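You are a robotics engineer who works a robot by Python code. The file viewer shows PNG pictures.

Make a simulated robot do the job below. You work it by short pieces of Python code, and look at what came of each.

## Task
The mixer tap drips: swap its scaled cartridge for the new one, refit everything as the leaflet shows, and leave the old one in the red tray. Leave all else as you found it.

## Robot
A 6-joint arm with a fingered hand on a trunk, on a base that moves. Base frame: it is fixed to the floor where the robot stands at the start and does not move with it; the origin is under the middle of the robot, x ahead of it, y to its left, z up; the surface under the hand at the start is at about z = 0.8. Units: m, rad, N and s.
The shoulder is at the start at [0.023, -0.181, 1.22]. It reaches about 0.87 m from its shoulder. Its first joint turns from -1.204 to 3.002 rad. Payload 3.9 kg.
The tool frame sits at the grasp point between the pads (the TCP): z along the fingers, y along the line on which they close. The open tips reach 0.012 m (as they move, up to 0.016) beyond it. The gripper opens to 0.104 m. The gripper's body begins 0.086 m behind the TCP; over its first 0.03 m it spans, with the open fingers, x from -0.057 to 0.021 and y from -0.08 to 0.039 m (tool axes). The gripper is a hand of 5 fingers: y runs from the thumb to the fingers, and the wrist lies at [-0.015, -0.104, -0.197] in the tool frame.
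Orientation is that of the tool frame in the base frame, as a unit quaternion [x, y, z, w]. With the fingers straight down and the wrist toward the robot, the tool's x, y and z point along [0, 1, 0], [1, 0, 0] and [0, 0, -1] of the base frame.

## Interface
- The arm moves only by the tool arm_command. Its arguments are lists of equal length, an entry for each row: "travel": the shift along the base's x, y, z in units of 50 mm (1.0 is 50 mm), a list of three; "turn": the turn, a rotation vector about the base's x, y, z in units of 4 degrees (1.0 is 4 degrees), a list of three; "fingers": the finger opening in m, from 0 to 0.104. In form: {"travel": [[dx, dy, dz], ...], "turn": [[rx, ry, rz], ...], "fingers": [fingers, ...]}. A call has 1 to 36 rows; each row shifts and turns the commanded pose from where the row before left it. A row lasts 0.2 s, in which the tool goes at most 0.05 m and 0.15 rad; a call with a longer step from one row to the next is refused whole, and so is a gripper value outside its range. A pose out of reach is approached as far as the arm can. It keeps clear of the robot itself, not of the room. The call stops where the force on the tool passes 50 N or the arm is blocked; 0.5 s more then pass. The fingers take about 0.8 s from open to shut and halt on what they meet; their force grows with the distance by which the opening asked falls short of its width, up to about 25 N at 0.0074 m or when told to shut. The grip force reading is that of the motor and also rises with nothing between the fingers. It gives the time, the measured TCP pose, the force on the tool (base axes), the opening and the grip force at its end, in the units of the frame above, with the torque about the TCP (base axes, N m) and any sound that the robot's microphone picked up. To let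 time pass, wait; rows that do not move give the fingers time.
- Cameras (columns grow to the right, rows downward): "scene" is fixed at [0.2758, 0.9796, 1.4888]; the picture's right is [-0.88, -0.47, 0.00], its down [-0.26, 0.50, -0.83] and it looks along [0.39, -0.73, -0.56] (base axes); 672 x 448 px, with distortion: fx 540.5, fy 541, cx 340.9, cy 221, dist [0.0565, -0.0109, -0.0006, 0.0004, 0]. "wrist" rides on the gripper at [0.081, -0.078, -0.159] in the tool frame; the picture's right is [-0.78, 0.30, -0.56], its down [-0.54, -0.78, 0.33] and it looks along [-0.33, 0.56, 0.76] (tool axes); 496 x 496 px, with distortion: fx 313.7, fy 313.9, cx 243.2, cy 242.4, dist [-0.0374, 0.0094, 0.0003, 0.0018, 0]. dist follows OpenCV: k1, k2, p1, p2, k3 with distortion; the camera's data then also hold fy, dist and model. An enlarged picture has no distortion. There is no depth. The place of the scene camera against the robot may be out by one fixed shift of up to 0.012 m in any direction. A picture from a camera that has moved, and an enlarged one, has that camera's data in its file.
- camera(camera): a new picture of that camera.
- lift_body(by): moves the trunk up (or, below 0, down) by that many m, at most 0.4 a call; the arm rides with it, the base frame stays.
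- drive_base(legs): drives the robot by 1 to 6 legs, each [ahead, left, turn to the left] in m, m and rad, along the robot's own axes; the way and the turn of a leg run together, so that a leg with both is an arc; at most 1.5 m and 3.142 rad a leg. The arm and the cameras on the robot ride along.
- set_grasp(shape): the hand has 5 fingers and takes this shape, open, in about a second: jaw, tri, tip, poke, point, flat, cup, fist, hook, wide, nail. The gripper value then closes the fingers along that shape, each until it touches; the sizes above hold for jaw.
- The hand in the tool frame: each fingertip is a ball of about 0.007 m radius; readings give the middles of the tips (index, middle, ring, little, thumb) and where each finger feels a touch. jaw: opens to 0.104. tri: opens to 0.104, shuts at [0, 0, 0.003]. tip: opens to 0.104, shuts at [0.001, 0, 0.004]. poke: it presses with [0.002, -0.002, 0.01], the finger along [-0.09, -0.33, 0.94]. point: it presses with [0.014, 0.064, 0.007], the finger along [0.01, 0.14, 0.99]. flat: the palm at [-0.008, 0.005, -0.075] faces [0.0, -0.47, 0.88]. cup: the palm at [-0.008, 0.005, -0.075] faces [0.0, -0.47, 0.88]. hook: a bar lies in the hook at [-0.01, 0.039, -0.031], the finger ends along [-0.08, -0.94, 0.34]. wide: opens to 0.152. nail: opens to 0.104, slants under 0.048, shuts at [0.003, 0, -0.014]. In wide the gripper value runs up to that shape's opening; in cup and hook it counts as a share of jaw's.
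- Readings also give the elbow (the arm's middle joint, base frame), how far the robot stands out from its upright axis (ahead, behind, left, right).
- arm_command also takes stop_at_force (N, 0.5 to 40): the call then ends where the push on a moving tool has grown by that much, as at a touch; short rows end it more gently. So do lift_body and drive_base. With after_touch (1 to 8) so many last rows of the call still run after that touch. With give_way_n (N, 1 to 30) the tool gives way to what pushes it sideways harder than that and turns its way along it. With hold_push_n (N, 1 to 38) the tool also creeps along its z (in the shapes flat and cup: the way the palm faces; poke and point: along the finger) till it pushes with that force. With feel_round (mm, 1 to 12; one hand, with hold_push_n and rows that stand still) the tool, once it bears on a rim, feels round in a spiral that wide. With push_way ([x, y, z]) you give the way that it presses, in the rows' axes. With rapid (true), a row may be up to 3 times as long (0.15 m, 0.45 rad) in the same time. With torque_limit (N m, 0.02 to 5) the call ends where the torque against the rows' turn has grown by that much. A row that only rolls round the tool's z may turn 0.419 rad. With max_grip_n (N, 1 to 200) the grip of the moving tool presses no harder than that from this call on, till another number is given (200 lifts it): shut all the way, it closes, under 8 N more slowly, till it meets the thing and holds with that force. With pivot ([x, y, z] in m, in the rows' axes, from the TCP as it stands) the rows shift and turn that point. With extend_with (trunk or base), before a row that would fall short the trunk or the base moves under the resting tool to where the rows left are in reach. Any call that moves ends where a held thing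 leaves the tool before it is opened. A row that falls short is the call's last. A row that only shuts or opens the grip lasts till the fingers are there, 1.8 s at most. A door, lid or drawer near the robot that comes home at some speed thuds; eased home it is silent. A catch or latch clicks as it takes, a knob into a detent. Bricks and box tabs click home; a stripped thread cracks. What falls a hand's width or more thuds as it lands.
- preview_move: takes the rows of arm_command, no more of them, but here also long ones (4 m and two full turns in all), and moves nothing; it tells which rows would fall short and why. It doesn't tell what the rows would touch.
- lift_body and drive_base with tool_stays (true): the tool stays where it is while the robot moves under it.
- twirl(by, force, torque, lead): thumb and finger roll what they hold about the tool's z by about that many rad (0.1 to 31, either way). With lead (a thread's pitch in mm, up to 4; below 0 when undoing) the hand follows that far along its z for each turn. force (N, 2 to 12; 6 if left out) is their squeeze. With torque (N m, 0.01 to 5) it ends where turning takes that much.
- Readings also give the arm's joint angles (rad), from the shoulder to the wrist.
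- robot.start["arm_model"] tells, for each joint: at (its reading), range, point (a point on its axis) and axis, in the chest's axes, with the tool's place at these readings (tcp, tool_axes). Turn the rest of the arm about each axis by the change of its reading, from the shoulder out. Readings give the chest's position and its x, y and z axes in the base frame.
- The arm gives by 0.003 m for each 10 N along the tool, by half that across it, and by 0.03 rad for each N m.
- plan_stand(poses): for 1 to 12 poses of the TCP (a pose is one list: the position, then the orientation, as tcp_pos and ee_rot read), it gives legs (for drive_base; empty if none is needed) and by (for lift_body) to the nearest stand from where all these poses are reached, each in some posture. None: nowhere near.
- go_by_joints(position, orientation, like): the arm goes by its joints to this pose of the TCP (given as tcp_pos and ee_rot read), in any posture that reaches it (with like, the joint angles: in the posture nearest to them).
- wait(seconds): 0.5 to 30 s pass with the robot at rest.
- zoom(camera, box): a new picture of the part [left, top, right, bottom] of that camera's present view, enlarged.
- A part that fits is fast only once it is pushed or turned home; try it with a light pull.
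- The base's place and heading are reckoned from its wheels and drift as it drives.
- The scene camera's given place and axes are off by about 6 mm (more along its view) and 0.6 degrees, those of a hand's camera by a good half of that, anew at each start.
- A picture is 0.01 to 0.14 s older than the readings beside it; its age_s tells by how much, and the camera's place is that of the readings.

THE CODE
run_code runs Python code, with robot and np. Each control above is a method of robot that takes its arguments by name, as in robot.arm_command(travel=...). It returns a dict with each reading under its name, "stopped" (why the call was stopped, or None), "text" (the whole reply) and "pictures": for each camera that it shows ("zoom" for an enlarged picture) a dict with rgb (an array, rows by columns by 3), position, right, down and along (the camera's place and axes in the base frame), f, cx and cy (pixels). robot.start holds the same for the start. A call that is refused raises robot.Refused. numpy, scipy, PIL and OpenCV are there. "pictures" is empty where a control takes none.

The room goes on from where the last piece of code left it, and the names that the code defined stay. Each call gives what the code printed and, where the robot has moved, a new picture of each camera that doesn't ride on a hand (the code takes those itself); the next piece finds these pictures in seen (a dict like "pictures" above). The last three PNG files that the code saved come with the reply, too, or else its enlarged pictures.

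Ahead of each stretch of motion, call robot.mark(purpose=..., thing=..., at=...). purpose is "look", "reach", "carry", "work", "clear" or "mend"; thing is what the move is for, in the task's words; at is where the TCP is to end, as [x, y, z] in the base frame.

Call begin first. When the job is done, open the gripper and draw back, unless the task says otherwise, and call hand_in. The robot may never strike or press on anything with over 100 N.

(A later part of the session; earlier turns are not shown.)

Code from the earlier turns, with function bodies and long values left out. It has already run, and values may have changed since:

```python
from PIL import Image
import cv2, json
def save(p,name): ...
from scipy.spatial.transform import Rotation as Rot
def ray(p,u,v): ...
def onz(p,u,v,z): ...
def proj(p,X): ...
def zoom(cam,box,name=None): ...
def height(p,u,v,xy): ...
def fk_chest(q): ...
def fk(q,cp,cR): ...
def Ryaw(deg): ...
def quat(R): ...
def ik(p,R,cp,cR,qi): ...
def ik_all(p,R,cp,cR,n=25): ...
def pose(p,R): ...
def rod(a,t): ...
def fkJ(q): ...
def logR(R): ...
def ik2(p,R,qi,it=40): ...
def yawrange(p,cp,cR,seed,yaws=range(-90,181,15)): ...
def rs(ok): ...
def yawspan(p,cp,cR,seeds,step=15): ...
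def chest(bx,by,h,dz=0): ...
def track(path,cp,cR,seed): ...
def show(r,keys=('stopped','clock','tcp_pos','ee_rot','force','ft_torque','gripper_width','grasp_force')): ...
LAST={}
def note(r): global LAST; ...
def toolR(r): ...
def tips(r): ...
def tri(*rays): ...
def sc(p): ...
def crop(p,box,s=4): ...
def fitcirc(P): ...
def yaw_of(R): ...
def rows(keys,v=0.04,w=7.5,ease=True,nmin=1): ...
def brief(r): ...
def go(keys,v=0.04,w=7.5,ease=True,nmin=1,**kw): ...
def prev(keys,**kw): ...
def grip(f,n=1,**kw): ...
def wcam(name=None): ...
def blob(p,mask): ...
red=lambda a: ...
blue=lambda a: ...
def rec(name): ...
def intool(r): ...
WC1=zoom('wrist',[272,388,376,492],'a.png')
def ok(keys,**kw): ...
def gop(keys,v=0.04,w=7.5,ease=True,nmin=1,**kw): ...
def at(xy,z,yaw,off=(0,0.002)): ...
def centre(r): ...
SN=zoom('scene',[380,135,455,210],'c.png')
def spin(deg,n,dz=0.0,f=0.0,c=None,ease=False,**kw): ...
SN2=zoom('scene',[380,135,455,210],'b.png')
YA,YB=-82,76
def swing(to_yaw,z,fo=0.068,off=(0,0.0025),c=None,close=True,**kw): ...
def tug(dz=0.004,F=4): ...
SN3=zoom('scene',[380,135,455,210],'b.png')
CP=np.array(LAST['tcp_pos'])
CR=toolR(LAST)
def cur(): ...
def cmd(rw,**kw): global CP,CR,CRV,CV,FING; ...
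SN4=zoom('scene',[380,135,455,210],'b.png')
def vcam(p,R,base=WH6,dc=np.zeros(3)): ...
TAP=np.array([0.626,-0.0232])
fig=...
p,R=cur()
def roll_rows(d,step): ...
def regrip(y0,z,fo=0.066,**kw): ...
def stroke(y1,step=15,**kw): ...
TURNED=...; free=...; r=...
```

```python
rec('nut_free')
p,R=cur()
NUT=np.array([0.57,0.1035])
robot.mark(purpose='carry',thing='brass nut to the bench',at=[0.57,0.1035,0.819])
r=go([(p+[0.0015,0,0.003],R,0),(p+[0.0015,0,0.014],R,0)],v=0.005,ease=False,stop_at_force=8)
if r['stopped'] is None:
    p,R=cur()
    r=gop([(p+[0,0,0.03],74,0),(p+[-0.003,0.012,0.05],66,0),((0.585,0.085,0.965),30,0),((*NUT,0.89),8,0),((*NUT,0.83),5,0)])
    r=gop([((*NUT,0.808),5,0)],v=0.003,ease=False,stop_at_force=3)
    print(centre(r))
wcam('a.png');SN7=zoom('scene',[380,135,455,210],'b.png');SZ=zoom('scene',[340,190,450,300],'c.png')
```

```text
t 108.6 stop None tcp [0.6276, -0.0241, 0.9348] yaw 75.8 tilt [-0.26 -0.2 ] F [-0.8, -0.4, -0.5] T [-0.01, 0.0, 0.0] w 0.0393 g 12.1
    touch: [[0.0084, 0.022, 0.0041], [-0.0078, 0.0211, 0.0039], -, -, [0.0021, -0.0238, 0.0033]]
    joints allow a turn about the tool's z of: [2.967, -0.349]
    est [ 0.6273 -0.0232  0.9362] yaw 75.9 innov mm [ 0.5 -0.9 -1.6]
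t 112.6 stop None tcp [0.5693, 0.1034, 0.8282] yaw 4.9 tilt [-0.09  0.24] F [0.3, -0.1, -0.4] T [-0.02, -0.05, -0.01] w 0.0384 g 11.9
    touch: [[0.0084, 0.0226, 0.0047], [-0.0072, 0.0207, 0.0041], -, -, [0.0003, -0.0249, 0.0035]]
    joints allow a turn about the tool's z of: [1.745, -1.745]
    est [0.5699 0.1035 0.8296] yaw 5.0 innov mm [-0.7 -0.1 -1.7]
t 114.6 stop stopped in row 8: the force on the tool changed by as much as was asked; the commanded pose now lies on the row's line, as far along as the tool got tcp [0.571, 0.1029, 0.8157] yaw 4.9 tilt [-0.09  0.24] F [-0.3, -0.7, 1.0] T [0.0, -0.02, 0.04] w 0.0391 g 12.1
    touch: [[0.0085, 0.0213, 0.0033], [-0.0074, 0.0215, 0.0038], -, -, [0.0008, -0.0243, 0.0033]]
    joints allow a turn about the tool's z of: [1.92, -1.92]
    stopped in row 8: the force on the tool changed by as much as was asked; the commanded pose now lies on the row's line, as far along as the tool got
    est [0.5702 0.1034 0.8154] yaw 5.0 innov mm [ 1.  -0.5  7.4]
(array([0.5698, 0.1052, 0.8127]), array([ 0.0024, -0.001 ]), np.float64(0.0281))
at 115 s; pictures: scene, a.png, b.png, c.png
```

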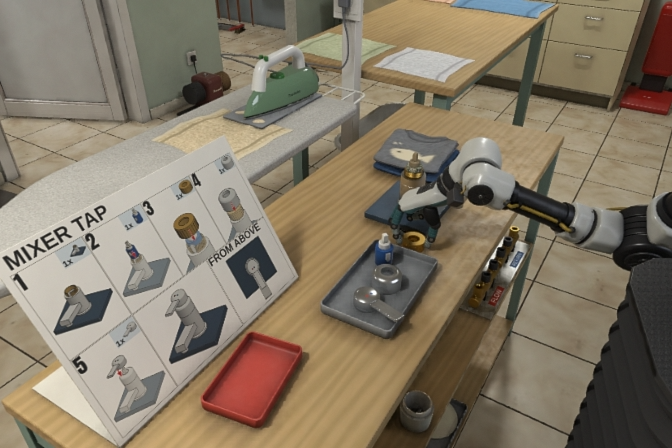

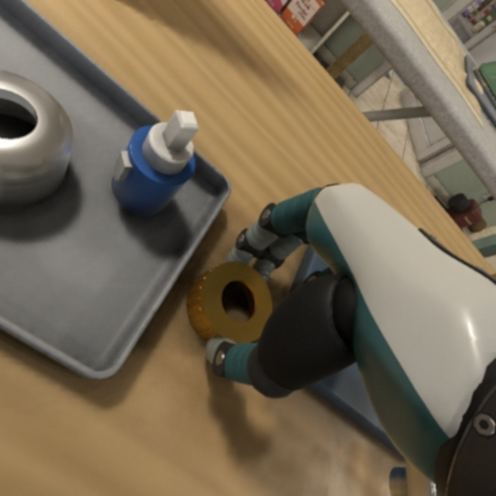

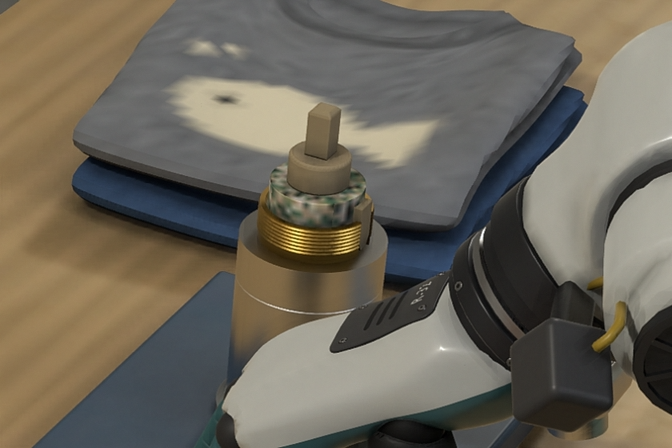

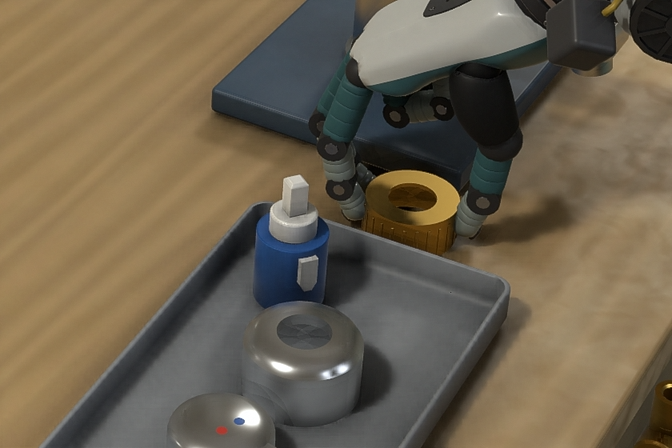

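```python
rec('nut_down')
WC2=zoom('wrist',[100,105,215,220],'a.png')
SO=zoom('scene',[392,145,442,190],'b.png')
SC=zoom('scene',[360,226,410,272],'c.png')
```

```text
at 115 s; pictures: a.png, b.png, c.png
```

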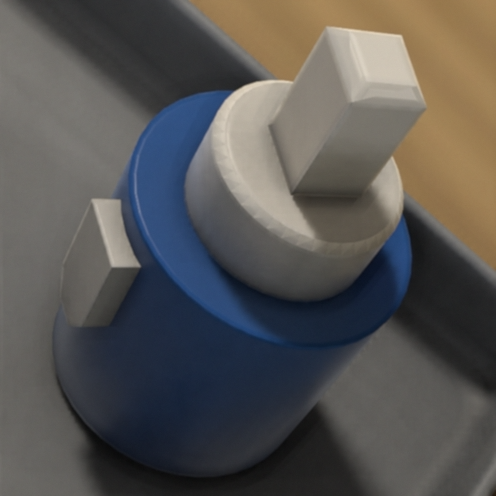

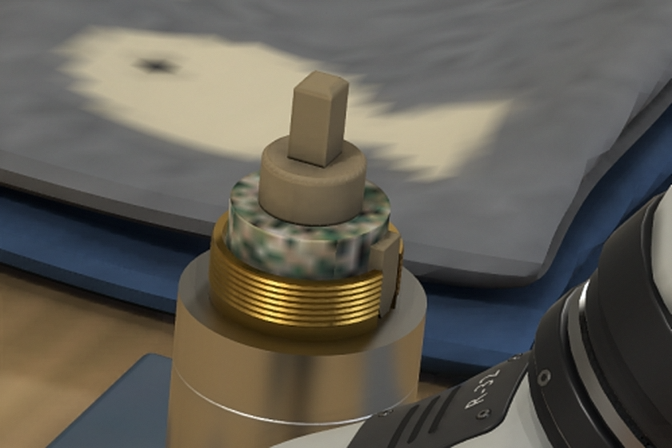

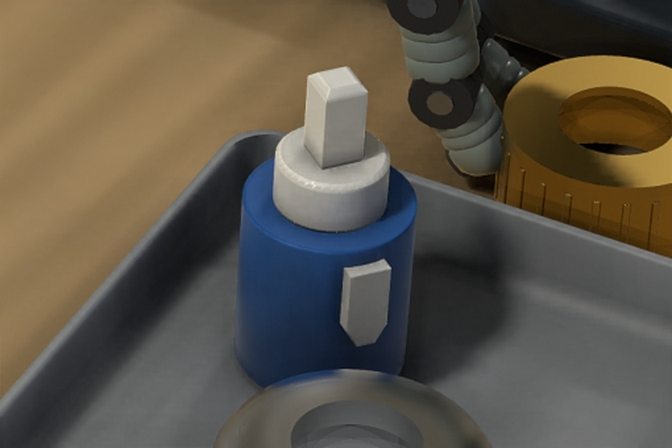

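```python
for n,a,b,c in [('lugA',(166,208),(92,199),(347,279)),('lugB',(167,275),(110,266),(391,271)),('stemA',(311,218),(270,124),(323,168)),('stemB',(317,289),(291,194),(363,159)),('top',(428,262),(383,58),(336,76))]:
    X,e=tri(ray(WC1,*a),ray(WC2,*b));X2,e2=tri(ray(WC1,*a),ray(WC2,*b),ray(sc(SC),*c));print(n,X,np.round(e,4),X2,np.round(e2,4))
for zz in (0.842,0.844):
    print(zz,'WC2 body top',fitcirc([onz(WC2,u,v,zz) for u,v in [(215,91),(165,109),(136,150),(131,200),(150,252),(200,305),(270,340),(330,347),(385,322),(410,275)]])[:2])
    print(zz,'WC1 body top',fitcirc([onz(WC1,u,v,zz) for u,v in [(262,116),(222,143),(200,195),(197,250),(212,310),(240,352),(275,369),(310,356),(305,135)]])[:2])
for zz in (0.854,):
    print('WC2 stem base',np.array([onz(WC2,u,v,zz) for u,v in [(270,124),(291,194),(357,197)]]))
for n,(u,v) in dict(body_c=(310,209),body_l=(229,207),body_r=(391,212),col_c=(314,166),col_l=(262,165),col_r=(366,168),brass_l=(211,240),brass_r=(403,246),stem=(322,80),top_l=(178,288),top_r=(427,298)).items(): print(n,height(sc(SO),u,v,TAP))
for n,(u,v) in dict(body_c=(330,203),body_l=(243,200),body_r=(417,205),col_c=(333,159),col_l=(275,158),col_r=(390,161),stem=(336,76),bot=(320,350)).items(): print(n,height(sc(SC),u,v,(0.597,0.192)))
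```

```text
lugA [0.5841 0.2058 0.8428] [0.0004 0.0004] [0.5864 0.2057 0.841 ] [0.0015 0.0013 0.0019]
lugB [0.5779 0.1994 0.843 ] [0.0002 0.0002] [0.5799 0.1993 0.8412] [0.0014 0.001  0.0017]
stemA [0.5959 0.1954 0.8585] [0.0002 0.0002] [0.5977 0.1952 0.8574] [0.0011 0.0009 0.0014]
stemB [0.5895 0.1888 0.859 ] [0.0002 0.0002] [0.5917 0.1884 0.8574] [0.0014 0.001  0.0017]
top [0.5972 0.1894 0.8757] [0.0001 0.0001] [0.5987 0.189  0.8752] [0.0009 0.0009 0.0015]
0.842 WC2 body top (array([0.6   , 0.1897]), np.float64(0.01811568414805708))
0.842 WC1 body top (array([0.5999, 0.1851]), np.float64(0.017838658257276426))
0.844 WC2 body top (array([0.5983, 0.1895]), np.float64(0.017845300802552172))
0.844 WC1 body top (array([0.5985, 0.1868]), np.float64(0.017654849310787493))
WC2 stem base [[0.5999 0.1961 0.854 ]
 [0.5936 0.1893 0.854 ]
 [0.6    0.1836 0.854 ]]
body_c [ 0.6264 -0.0231  0.9165]
body_l [ 0.643  -0.017   0.9158]
body_r [ 0.6096 -0.0286  0.9174]
col_c [ 0.6263 -0.0231  0.9272]
col_l [ 0.637  -0.0193  0.9266]
col_r [ 0.6156 -0.0267  0.9277]
brass_l [ 0.6462 -0.0157  0.9073]
brass_r [ 0.6064 -0.0296  0.9092]
stem [ 0.6262 -0.0231  0.9482]
top_l [ 0.6522 -0.0133  0.8947]
top_r [ 0.6004 -0.0314  0.8968]
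body_c [0.5984 0.1926 0.8475]
body_l [0.6144 0.1995 0.8472]
body_r [0.5821 0.1863 0.8485]
col_c [0.5983 0.1925 0.8585]
col_l [0.6089 0.197  0.858 ]
col_r [0.5877 0.1884 0.8589]
stem [0.5986 0.1926 0.8788]
bot [0.5987 0.1927 0.8098]
at 115 s; pictures: none, as the robot has not moved
```

```python
p,R=cur()
robot.mark(purpose='clear',thing='brass nut on the bench',at=[float(p[0]),float(p[1]),0.88])
r=grip(0.064);rec('nut_rest')
TAP=np.array([0.6262,-0.0232])
robot.mark(purpose='reach',thing='old cartridge',at=[0.626,-0.023,0.928])
r=gop([(p+[0,0,0.05],5,0.064),((0.585,0.075,0.955),22,0.06),((0.62,-0.005,0.985),45,0.055),((*TAP,0.96),50,0.05),((*TAP,0.9285),50,0.042)])
print(r['fingertips'])
W5=wcam('a.png');WO=zoom('wrist',[170,230,310,370],'b.png');SZ=zoom('scene',[380,135,455,210],'c.png')
```

```text
t 116.2 stop None tcp [0.5712, 0.1031, 0.8155] yaw 4.9 tilt [-0.09  0.24] F [0.4, 0.3, 0.1] T [-0.03, -0.02, 0.03] w 0.0645 g 0.1
    mean force: [0.03, -0.24, 0.11]
    joints allow a turn about the tool's z of: [1.92, -1.92]
    est [0.5703 0.1034 0.8154] yaw 5.0 innov mm [ 1.  -0.4  0.1]
t 118.9 stop None tcp [0.6261, -0.0258, 0.9287] yaw 50.0 tilt [-0.32  0.12] F [0.2, 0.7, -0.3] T [0.02, 0.03, -0.01] w 0.0409 g 0.1
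    joints allow a turn about the tool's z of: [2.618, -0.698]
    est [ 0.6262 -0.0236  0.9286] yaw 50.0 innov mm [-0.1 -2.7  0.3]
[[0.0091, 0.0272, 0.0035], [-0.0093, 0.0277, 0.0044], [-0.0251, -0.0077, -0.0553], [-0.0362, -0.0076, -0.0638], [-0.0002, -0.0262, 0.0035]]
at 119 s; pictures: scene, a.png, b.png, c.png
```

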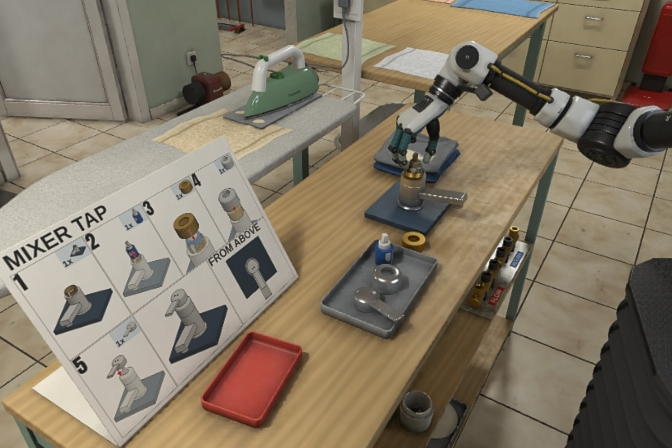

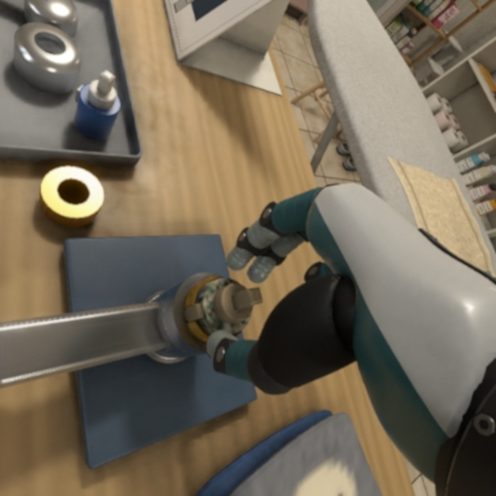

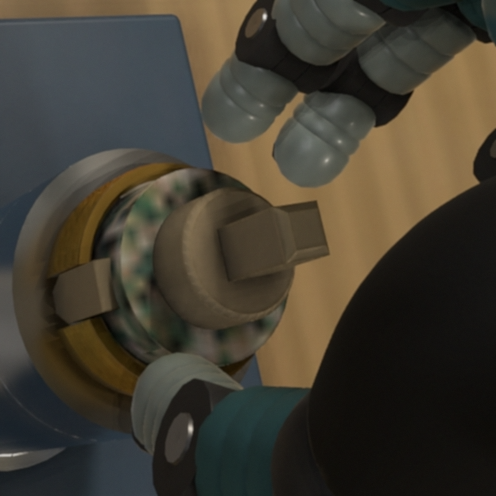

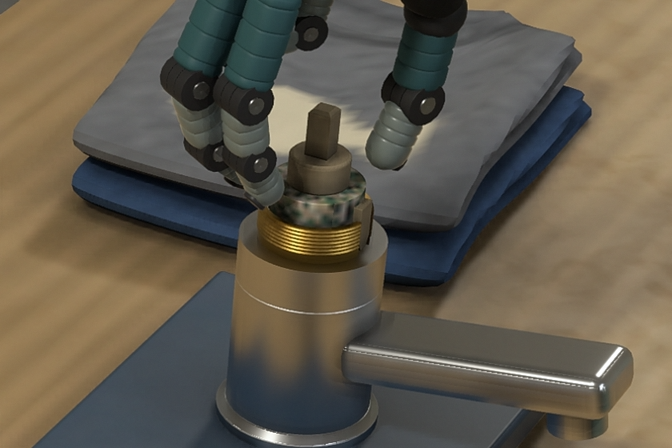

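```python
CAMP=np.array([0.0822,-0.0784,-0.1605])
vc=vcam(CP,CR,WO)
print('stem',onz(vc,306,231,0.9475),'collar',onz(vc,239,254,0.9272),'lug',onz(vc,95,261,0.912),onz(vc,101,312,0.912))
print(proj(sc(SZ),CP+np.array(LAST['fingertips'])@CR.T)[[0,1,4]])
robot.mark(purpose='reach',thing='old cartridge',at=[0.626,-0.023,0.928])
r=grip(0.0,max_grip_n=20);print(centre(r),r['fingertips'])
rec('old_seat');WOS=zoom('wrist',[170,230,310,370],'b.png');SZ=zoom('scene',[380,135,455,210],'c.png')
```

```text
stem [ 0.625  -0.0233  0.9475] collar [ 0.6252 -0.0232  0.9272] lug [ 0.6056 -0.0174  0.912 ] [ 0.6044 -0.0262  0.912 ]
[[265.9059 188.387 ]
 [241.0318 168.5962]
 [382.7791 151.2467]]
t 120.6 stop None tcp [0.6268, -0.0232, 0.9294] yaw 49.9 tilt [-0.35  0.37] F [1.0, 1.8, 1.4] T [0.09, -0.12, 0.01] w 0.019 g 14.2
    mean force: [0.58, 0.14, 0.09]
    touch: [[0.0054, 0.0164, 0.0113], [-0.0037, 0.0162, 0.0122], -, -, [0.0002, -0.0108, 0.0034]]
    joints allow a turn about the tool's z of: [2.618, -0.698]
    est [ 0.6262 -0.0236  0.9287] yaw 50.0 innov mm [0.5 0.1 0.4]
(array([ 0.6305, -0.0247,  0.9264]), array([-0.0038,  0.0013]), np.float64(0.019)) [[0.0095, 0.0149, 0.0039], [-0.0093, 0.0195, 0.0041], [-0.0247, -0.0075, -0.0576], [-0.0359, -0.0077, -0.0639], [-0.0001, -0.0174, 0.0029]]
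at 121 s; pictures: scene, b.png, c.png
```

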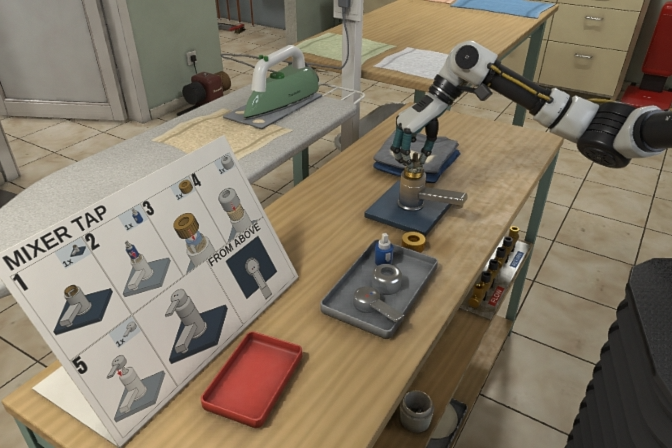

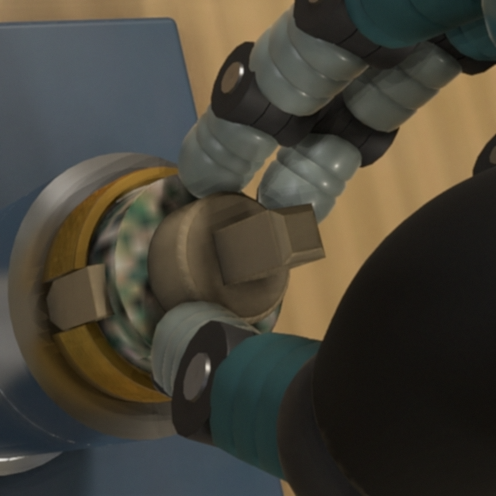

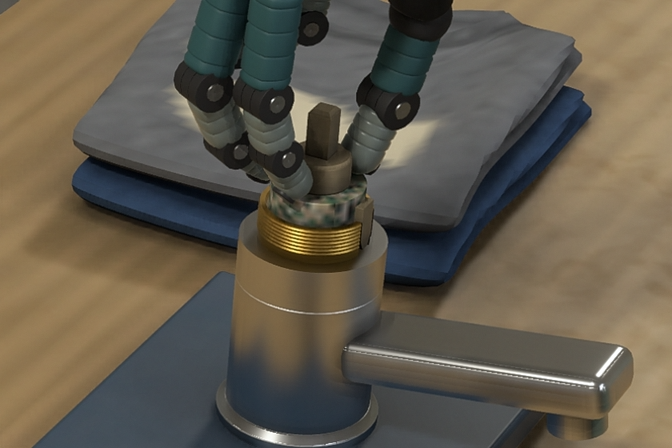

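```python
robot.mark(purpose='reach',thing='old cartridge',at=[0.626,-0.023,0.930])
d=np.array([-0.0008,0,0.0015])
r=cmd(dict(travel=[[0,0,0],(d/0.05).tolist(),[0,0,0],[0,0,0]],turn=[[0,0,0]]*4,fingers=[0.027,0.027,0.027,0.0]),max_grip_n=22);print(centre(r),r['fingertips'])
WOS=zoom('wrist',[170,230,310,370],'b.png');SZ=zoom('scene',[392,145,442,190],'c.png')
```

```text
t 123.9 stop None tcp [0.6252, -0.0224, 0.9296] yaw 49.9 tilt [-0.39  0.26] F [1.2, 1.2, 0.6] T [0.02, -0.07, -0.01] w 0.0137 g 22.4
    mean force: [-0.01, 0.47, 0.1]
    touch: [[0.0064, 0.0093, 0.0047], [-0.0073, 0.0102, 0.0054], -, -, [-0.0015, -0.0096, 0.0029]]
    joints allow a turn about the tool's z of: [2.618, -0.873]
    est [ 0.6254 -0.0234  0.93  ] yaw 50.0 innov mm [-0.4  1.  -0.8]
(array([ 0.6261, -0.0218,  0.9266]), array([-0.0003,  0.001 ]), np.float64(0.0158)) [[0.0091, 0.0138, 0.004], [-0.0103, 0.0133, 0.0042], [-0.0249, -0.0064, -0.0638], [-0.0361, -0.0053, -0.0705], [-0.0002, -0.0148, 0.0026]]
at 124 s; pictures: scene, b.png, c.png
```

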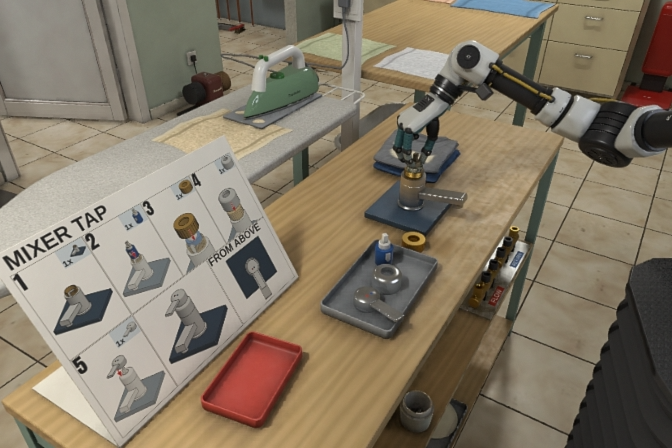

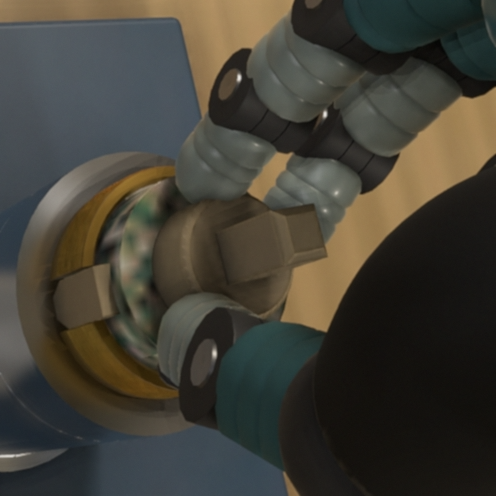

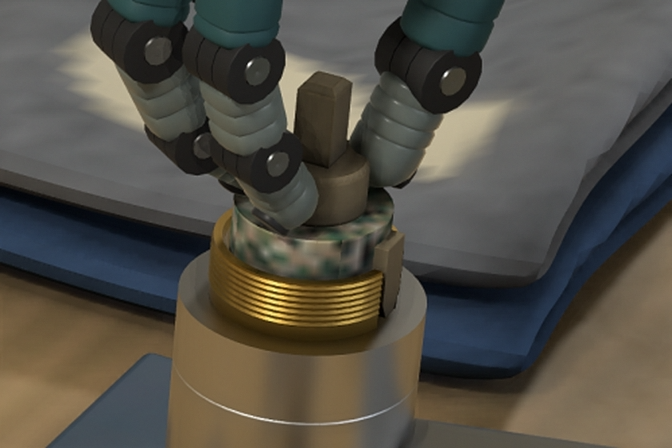

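```python
rec('old_seat');p,R=cur()
robot.mark(purpose='work',thing='old cartridge: pull out',at=[float(p[0]),float(p[1]),float(p[2]+0.045)])
r=go([(p+[0,0,0.045],R,0.0)],v=0.005,ease=False,stop_at_force=16)
print(centre(r),r['fingertips'])
W6=wcam('a.png');WO2=zoom('wrist',[150,230,310,390],'b.png');SZ=zoom('scene',[380,125,455,200],'c.png')
```

```text
t 126.3 stop None tcp [0.624, -0.0232, 0.975] yaw 49.9 tilt [-0.43  0.16] F [-0.9, 0.8, 0.6] T [-0.01, 0.01, 0.0] w 0.0134 g 22.0
    touch: [[0.0053, 0.0105, 0.0037], [-0.0066, 0.0106, 0.0039], -, -, [-0.0022, -0.0097, 0.0026]]
    joints allow a turn about the tool's z of: [2.269, -0.524]
    est [ 0.6252 -0.0234  0.975 ] yaw 50.0 innov mm [-1.3  0.1 -0.2]
(array([ 0.6247, -0.0233,  0.972 ]), array([-0.0007,  0.0004]), np.float64(0.0154)) [[0.0078, 0.0132, 0.0033], [-0.0093, 0.0131, 0.0051], [-0.0248, -0.0049, -0.0657], [-0.0361, -0.0053, -0.0705], [-0.0012, -0.015, 0.0018]]
at 126 s; pictures: scene, a.png, b.png, c.png
```

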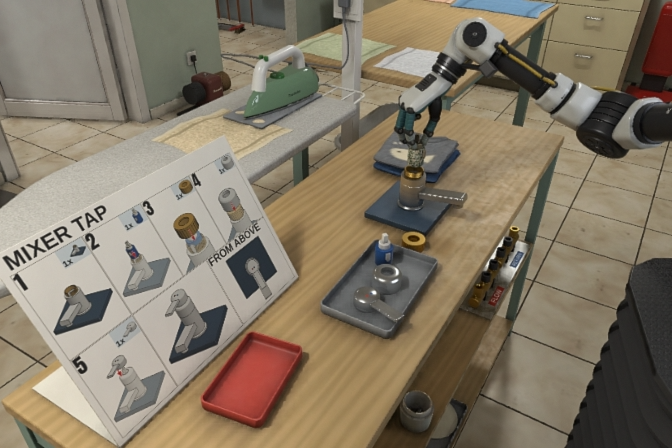

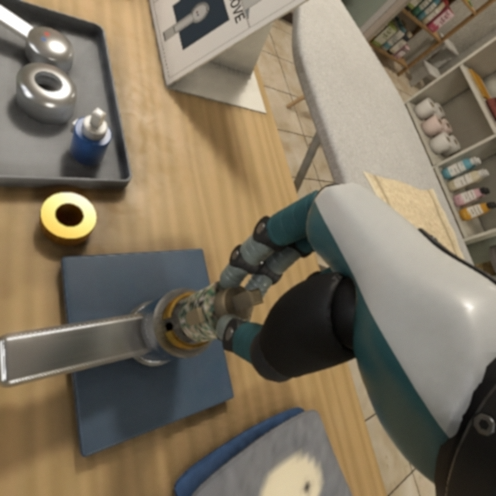

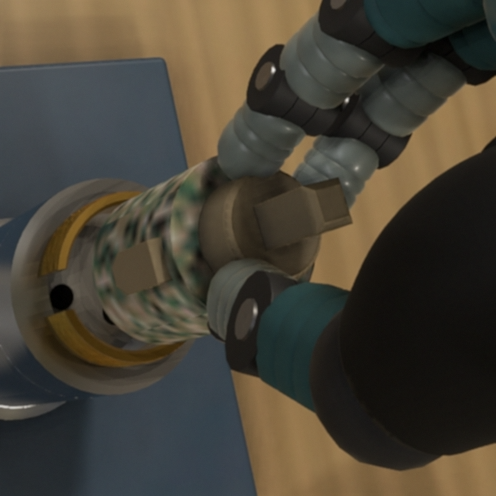

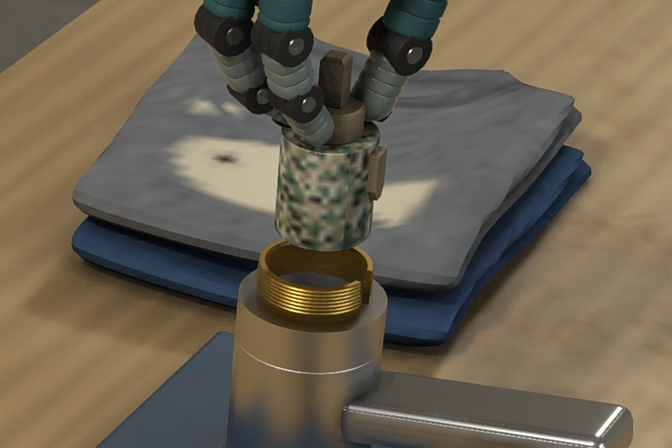

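```python
rec('old_out');p,R=cur()
for tx,ty,yw in [(0.657,0.535,68),(0.66,0.525,66),(0.665,0.515,65),(0.66,0.51,65)]:
    K=[(p+[0,0.03,0.008],51,0),((0.635,0.25,0.975),58,0),((tx-0.003,ty-0.03,0.925),yw-1,0),((tx,ty,0.872),yw,0)]
    s=ok(K+[((tx,ty,0.85),yw,0)]);print(tx,ty,yw,s)
    if s=='ok':break
robot.mark(purpose='carry',thing='old cartridge to the red tray',at=[tx,ty,0.859])
r=gop(K,v=0.045)
print(centre(r));W7=wcam('a.png');SZ=zoom('scene',[190,290,330,435],'c.png')
```

```text
0.657 0.535 68 ok
t 130.2 stop None tcp [0.6573, 0.5338, 0.8731] yaw 67.7 tilt [-0.13 -0.09] F [-0.9, 0.0, -1.3] T [0.02, 0.0, -0.01] w 0.0122 g 21.3
    touch: [[0.0068, 0.0091, 0.0035], [-0.0066, 0.0102, 0.0039], -, -, [-0.0016, -0.0099, 0.0031]]
    joints allow a turn about the tool's z of: [0.0, -0.175]
    est [0.6571 0.5348 0.8723] yaw 68.0 innov mm [ 0.4 -1.2  1.5]
(array([0.6589, 0.5341, 0.8701]), array([-0.0014,  0.0009]), np.float64(0.0154))
at 130 s; pictures: scene, a.png, c.png
```

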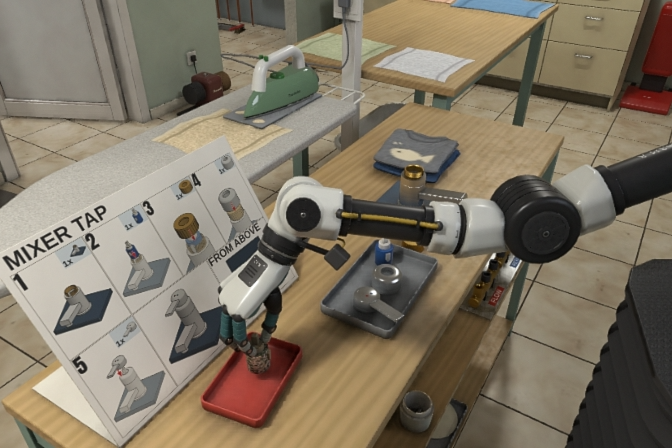

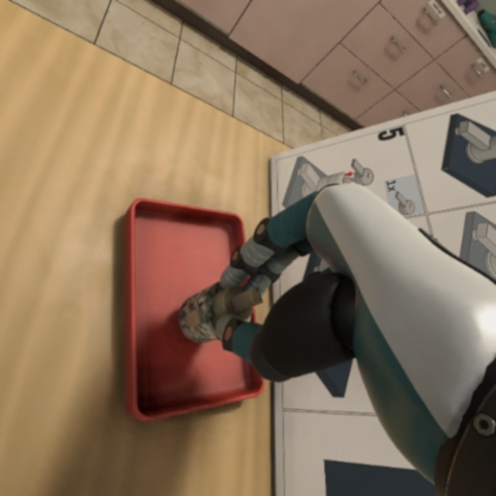

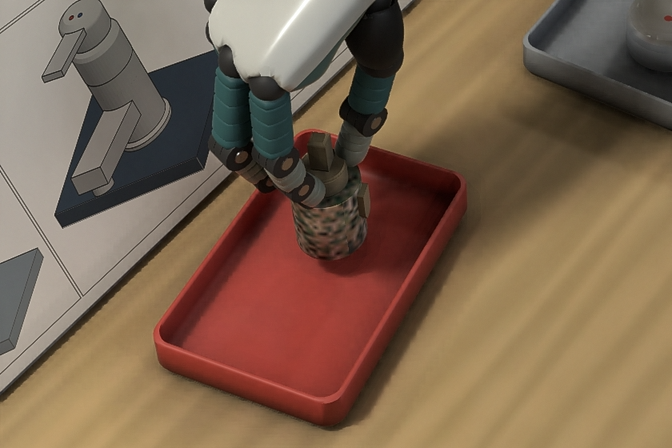

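```python
r=gop([((0.657,0.535,0.851),68,0)],v=0.003,ease=False,stop_at_force=2.5)
rec('old_down')
if r['stopped']:
    ZC_DOWN=CP[2]
    robot.mark(purpose='clear',thing='old cartridge in the red tray',at=[0.657,0.53,0.92])
    r=cmd(dict(travel=[[0,0,0],[0,0,0.02]],turn=[[0,0,0]]*2,fingers=[0.03,0.044]))
W7=wcam('a.png');SZ=zoom('scene',[190,290,330,435],'c.png')
p,R=cur();CN=np.array([0.5975,0.189])
K=[(p+[0,-0.002,0.045],68,0.046),((0.645,0.44,0.94),60,0.046),((0.605,0.24,0.935),22,0.046),((*CN,0.895),9,0.046),((*CN,0.862),9,0.044)]
print(ok(K))
```

```text
t 132.3 stop stopped in row 8: the force on the tool changed by as much as was asked; the commanded pose now lies on the row's line, as far along as the tool got tcp [0.6563, 0.5349, 0.8572] yaw 67.6 tilt [0. 0.] F [0.9, -0.9, -0.3] T [0.02, -0.03, -0.01] w 0.0123 g 21.9
    touch: [[0.0057, 0.0097, 0.0037], [-0.0064, 0.0096, 0.0048], -, -, [-0.0005, -0.0111, 0.0029]]
    joints allow a turn about the tool's z of: [0.0, 0.0]
    stopped in row 8: the force on the tool changed by as much as was asked; the commanded pose now lies on the row's line, as far along as the tool got
    est [0.6569 0.535  0.8572] yaw 68.0 innov mm [-0.8  0.   6.3]
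t 133.8 stop None tcp [0.6549, 0.5362, 0.8571] yaw 67.6 tilt [-0.13 -0.09] F [-0.4, 0.0, 1.2] T [-0.04, 0.03, 0.0] w 0.0423 g 0.0
    joints allow a turn about the tool's z of: [0.0, 0.0]
    est [0.6566 0.5352 0.8575] yaw 67.9 innov mm [-1.9  1.2 -1.5]
ok
at 134 s; pictures: scene, a.png, c.png
```

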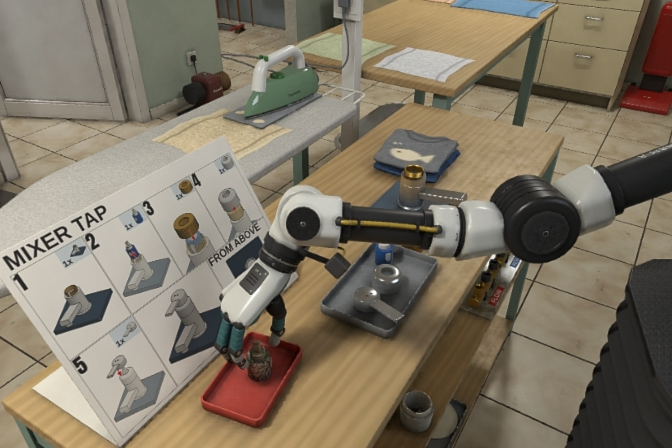

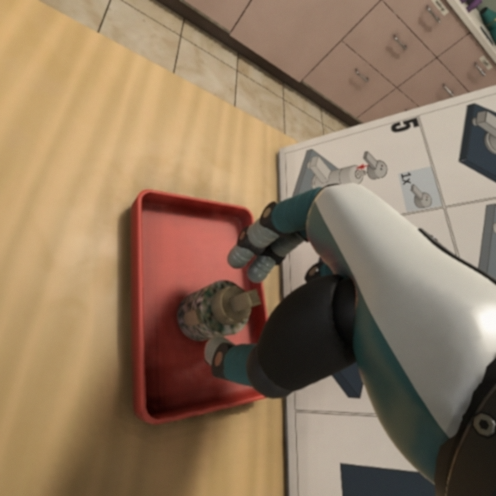

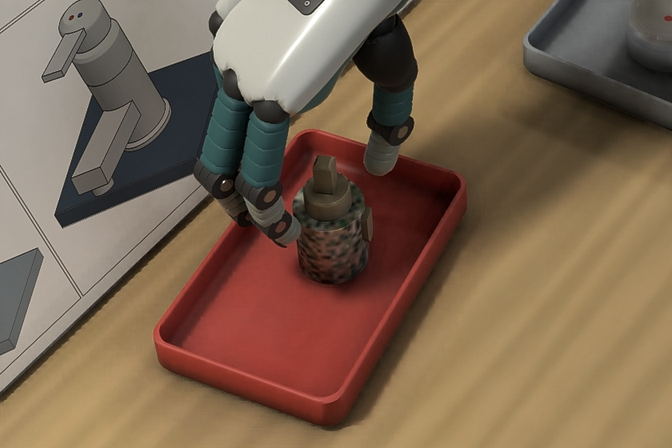

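```python
robot.mark(purpose='reach',thing='new cartridge',at=[0.5975,0.189,0.859])
K[-1]=((*CN,0.860),9,0.044)
r=gop(K,v=0.045)
W8=wcam('a.png');WN=zoom('wrist',[170,230,310,370],'b.png');SZ=zoom('scene',[355,220,415,280],'c.png')
```

```text
t 136.9 stop None tcp [0.5943, 0.1885, 0.8609] yaw 8.9 tilt [ 0.01 -0.16] F [-0.8, 0.2, 0.7] T [0.0, 0.02, 0.01] w 0.0438 g 0.0
    joints allow a turn about the tool's z of: [1.745, -1.745]
    est [0.5971 0.1889 0.8602] yaw 9.0 innov mm [-3.1 -0.5  0.7]
at 137 s; pictures: scene, a.png, b.png, c.png
```

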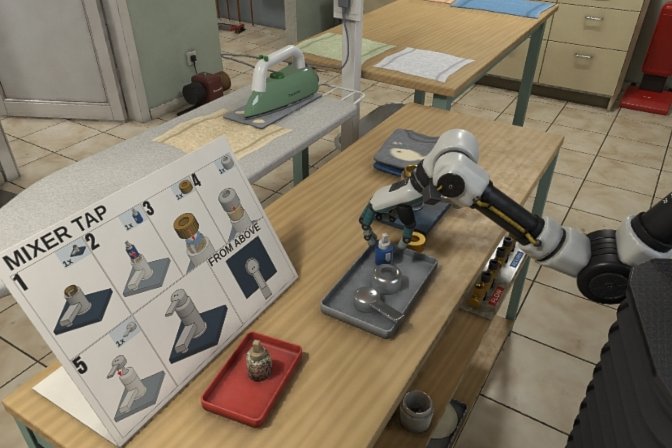

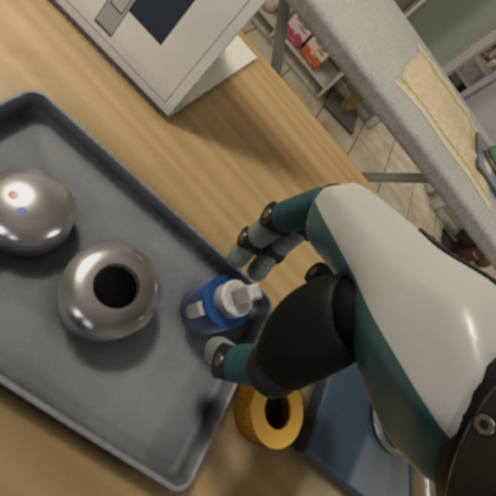

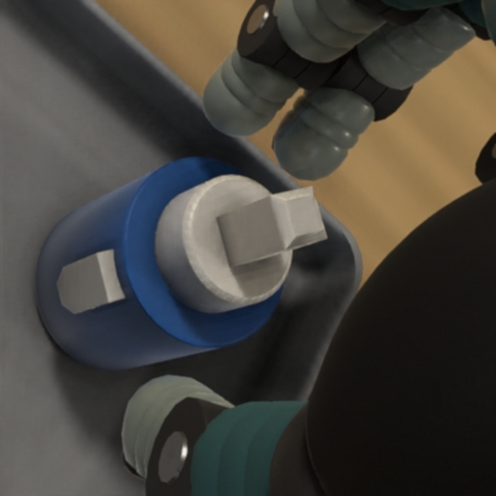

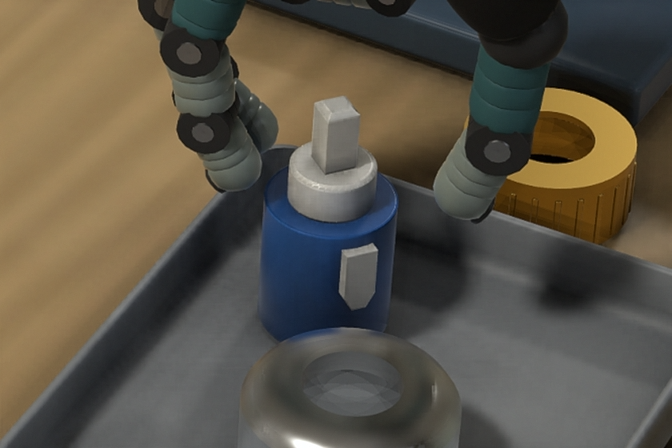

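```python
vc=vcam(CP,CR,WN)
def normal(a,b):
    d=np.array(b)-np.array(a);return (np.degrees(np.arctan2(d[1],d[0]))-90)%360
st=onz(vc,305,216,0.8763);co=onz(vc,237,240,0.856)
a,b=onz(vc,97,253,0.841),onz(vc,109,302,0.841);c,d=onz(vc,218,216,0.856),onz(vc,231,266,0.856)
print(st,co,a,b,normal(a,b),normal(c,d),np.degrees(np.arctan2(*((a+b)/2-co)[1::-1])))
vo=vcam((0.6262,-0.0236,0.9286),Ryaw(50),WO)
co=onz(vo,239,254,0.9272);a,b=onz(vo,95,261,0.912),onz(vo,101,312,0.912);c,d=onz(vo,219,227,0.9272),onz(vo,227,281,0.9272)
print(co,normal(a,b),normal(c,d),np.degrees(np.arctan2(*((a+b)/2-co)[1::-1])))
# slot
vs=vcam((0.6252,-0.0234,0.975),Ryaw(50),WO2)
a,b=onz(vs,49,271,0.908),onz(vs,48,317,0.908);print(a,b)
print(proj(sc(SZ),CP+np.array(LAST['fingertips'])@CR.T)[[0,1,4]],proj(sc(SZ),[[0.598,0.189,0.8453],[0.598,0.189,0.8763]]))
crop(WO2,(20,170,200,390),4).save('a.png')
```

```text
[0.6002 0.19   0.8763] [0.6    0.1903 0.856 ] [0.5882 0.2068 0.841 ] [0.5823 0.2001 0.841 ] 138.93190371315825 138.23160598324787 138.3767751230121
[ 0.6252 -0.0232  0.9272] 172.1070591009166 171.83593034059282 176.06529610046678
[ 0.6031 -0.0181  0.908 ] [ 0.6004 -0.0285  0.908 ]
[[226.4981 166.4255]
 [243.8165 129.6593]
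 [454.0441 190.4855]] [[337.6798 200.1794]
 [343.1859 104.2502]]
at 137 s; pictures: a.png
```

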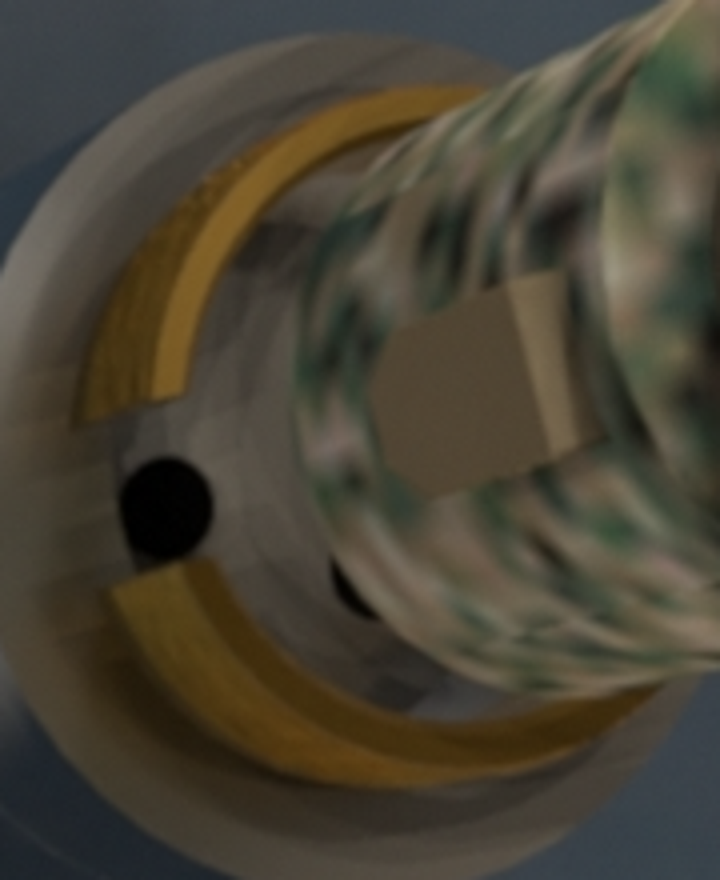

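```python
robot.mark(purpose='reach',thing='new cartridge',at=[0.5996,0.190,0.8587])
d=np.array([0.0025,0.0011,-0.0015])
r=cmd(dict(travel=[(d/0.05).tolist(),[0,0,0],[0,0,0]],turn=[[0,0,0]]*3,fingers=[0.034,0.03,0.0]),max_grip_n=18);print(centre(r),r['fingertips'])
WN2=zoom('wrist',[170,230,310,370],'b.png');SZ=zoom('scene',[355,220,415,280],'c.png')
```

```text
t 138.8 stop None tcp [0.5978, 0.1881, 0.8579] yaw 8.9 tilt [ 0.01 -0.16] F [0.4, 0.2, 0.7] T [0.01, -0.02, 0.0] w 0.0171 g 8.6
    mean force: [-0.23, 0.08, 0.33]
    touch: [[0.0044, 0.0069, 0.0043], -, -, -, [-0.0009, -0.0116, 0.0042]]
    joints allow a turn about the tool's z of: [1.745, -1.745]
    est [0.5993 0.1898 0.8585] yaw 9.0 innov mm [-1.8 -2.  -1.1]
(array([0.5974, 0.1848, 0.8549]), array([-0.0032, -0.0009]), np.float64(0.018)) [[0.01, 0.0113, 0.004], [-0.009, 0.0161, 0.0041], [-0.0246, -0.007, -0.055], [-0.0354, -0.0082, -0.0604], [-0.0008, -0.0187, 0.0033]]
at 139 s; pictures: scene, b.png, c.png
```

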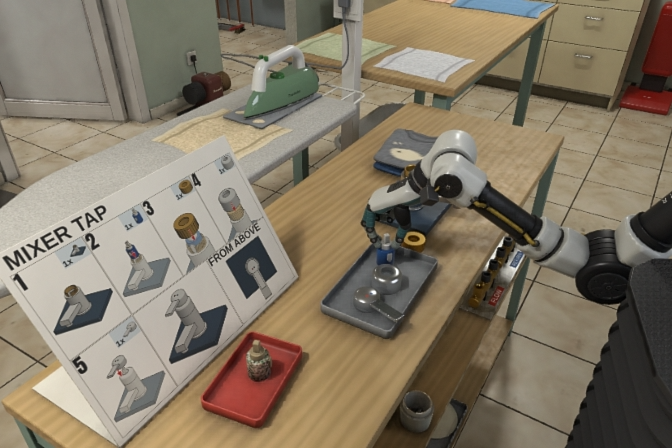

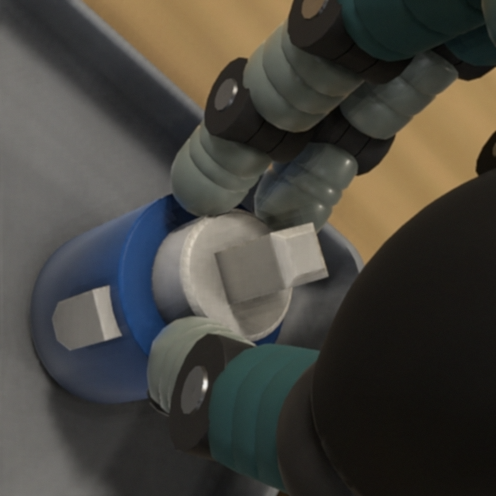

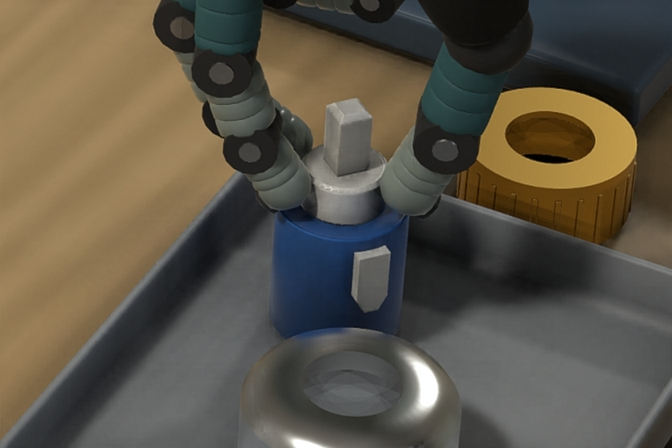

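```python
r=grip(0.0,n=2,max_grip_n=20);print(centre(r),r['fingertips'])
WN2=zoom('wrist',[170,230,310,370],'b.png');SZ=zoom('scene',[355,220,415,280],'c.png')
```

```text
t 139.8 stop None tcp [0.5977, 0.1881, 0.8578] yaw 8.9 tilt [ 0.01 -0.16] F [0.5, 0.2, 0.5] T [-0.02, 0.01, 0.02] w 0.0148 g 13.8
    mean force: [0.04, 0.07, 0.23]
    touch: [[0.0049, 0.0082, 0.0036], [-0.0076, 0.0105, 0.0042], -, -, [-0.0012, -0.0104, 0.0031]]
    joints allow a turn about the tool's z of: [1.745, -1.745]
    est [0.5991 0.1895 0.8583] yaw 9.0 innov mm [-1.7 -1.7 -0.8]
(array([0.5982, 0.185 , 0.8548]), array([-0.0031,  0.    ]), np.float64(0.0158)) [[0.0079, 0.0113, 0.0033], [-0.0089, 0.0147, 0.0043], [-0.0239, -0.007, -0.0625], [-0.0356, -0.0086, -0.0675], [-0.0004, -0.0155, 0.0028]]
at 140 s; pictures: scene, b.png, c.png
```

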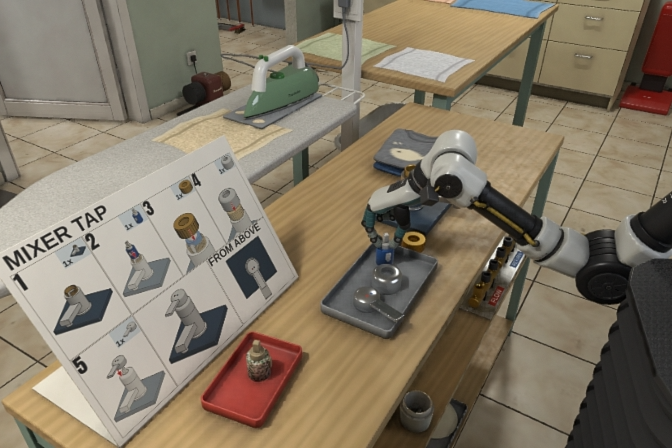

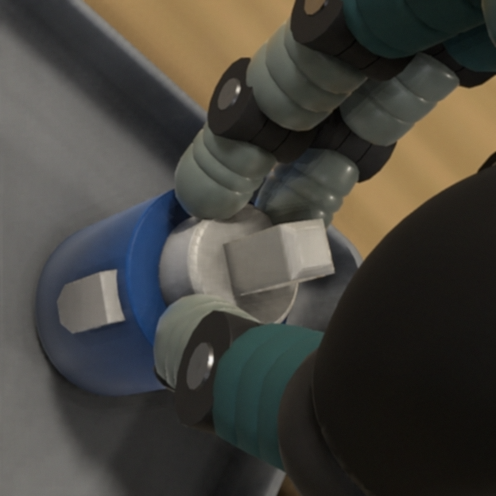

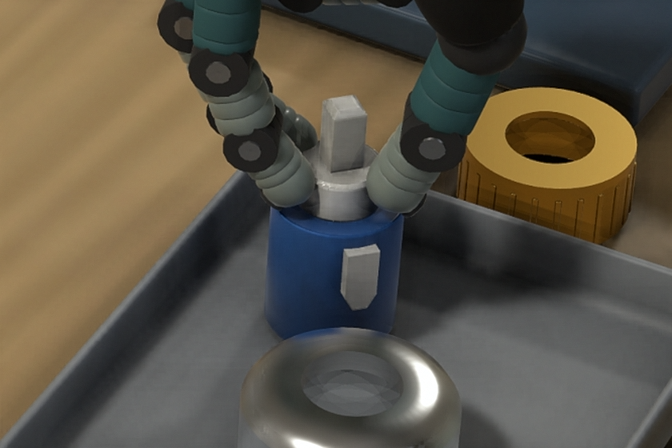

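```python
p,R=cur()
robot.mark(purpose='carry',thing='new cartridge into the tap',at=[0.6245,-0.023,0.931])
r=gop([(p+[0,0,0.03],9,0),((0.603,0.15,0.95),18,0),((0.618,0.03,0.99),44,0),((0.624,-0.021,0.982),50,0),((0.6242,-0.0225,0.970),50,0)],v=0.035)
print(centre(r),r['fingertips'])
WN3=zoom('wrist',[150,230,310,390],'b.png');SN8=zoom('scene',[388,135,444,190],'c.png');WN3b=zoom('wrist',[150,275,235,360],'a.png')
```

```text
t 142.2 stop stopped in row 10: the held thing left the tool; the commanded pose is now the measured one tcp [0.6196, 0.0128, 0.989] yaw 46.5 tilt [-0.11  0.04] F [0.9, 0.4, -0.3] T [-0.01, -0.01, 0.06] w 0.0001 g 5.5
    joints allow a turn about the tool's z of: [2.094, -0.698]
    stopped in row 10: the held thing left the tool; the commanded pose is now the measured one
    est [0.6195 0.0125 0.989 ] yaw 46.5 innov mm [-4.7 35.2 19.1]
(array([0.6213, 0.0146, 0.986 ]), array([-0.    ,  0.0025]), np.float64(0.0096)) [[0.0088, 0.0064, 0.0035], [-0.0089, 0.0062, 0.004], [-0.0249, -0.0065, -0.0556], [-0.036, -0.0082, -0.0623], [-0.0002, -0.0071, 0.0035]]
at 142 s; pictures: scene, b.png, c.png, a.png
```

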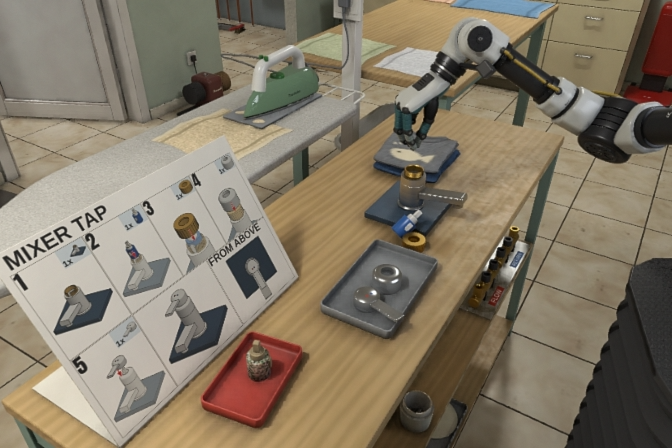

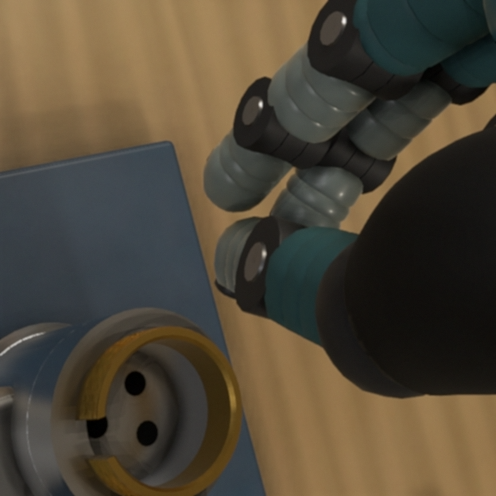

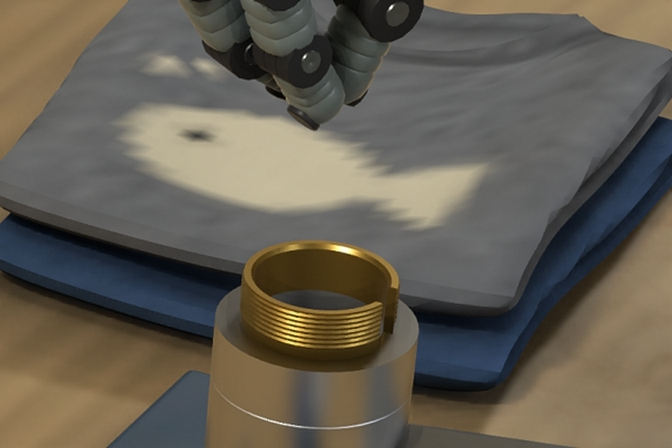

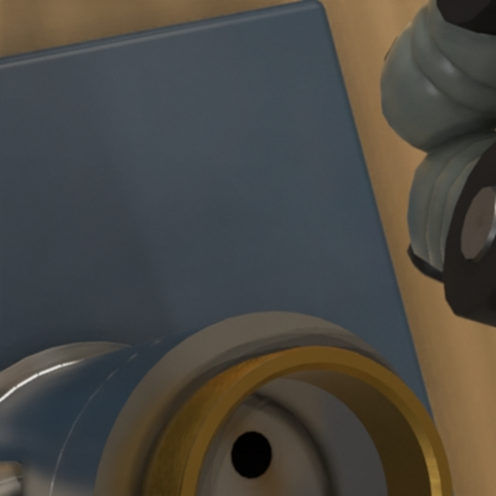

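```python
W9=wcam('a.png');SF=zoom('scene',[380,195,440,255],'b.png');WF=zoom('wrist',[20,190,160,330],'c.png')
```

```text
at 142 s; pictures: a.png, b.png, c.png
```

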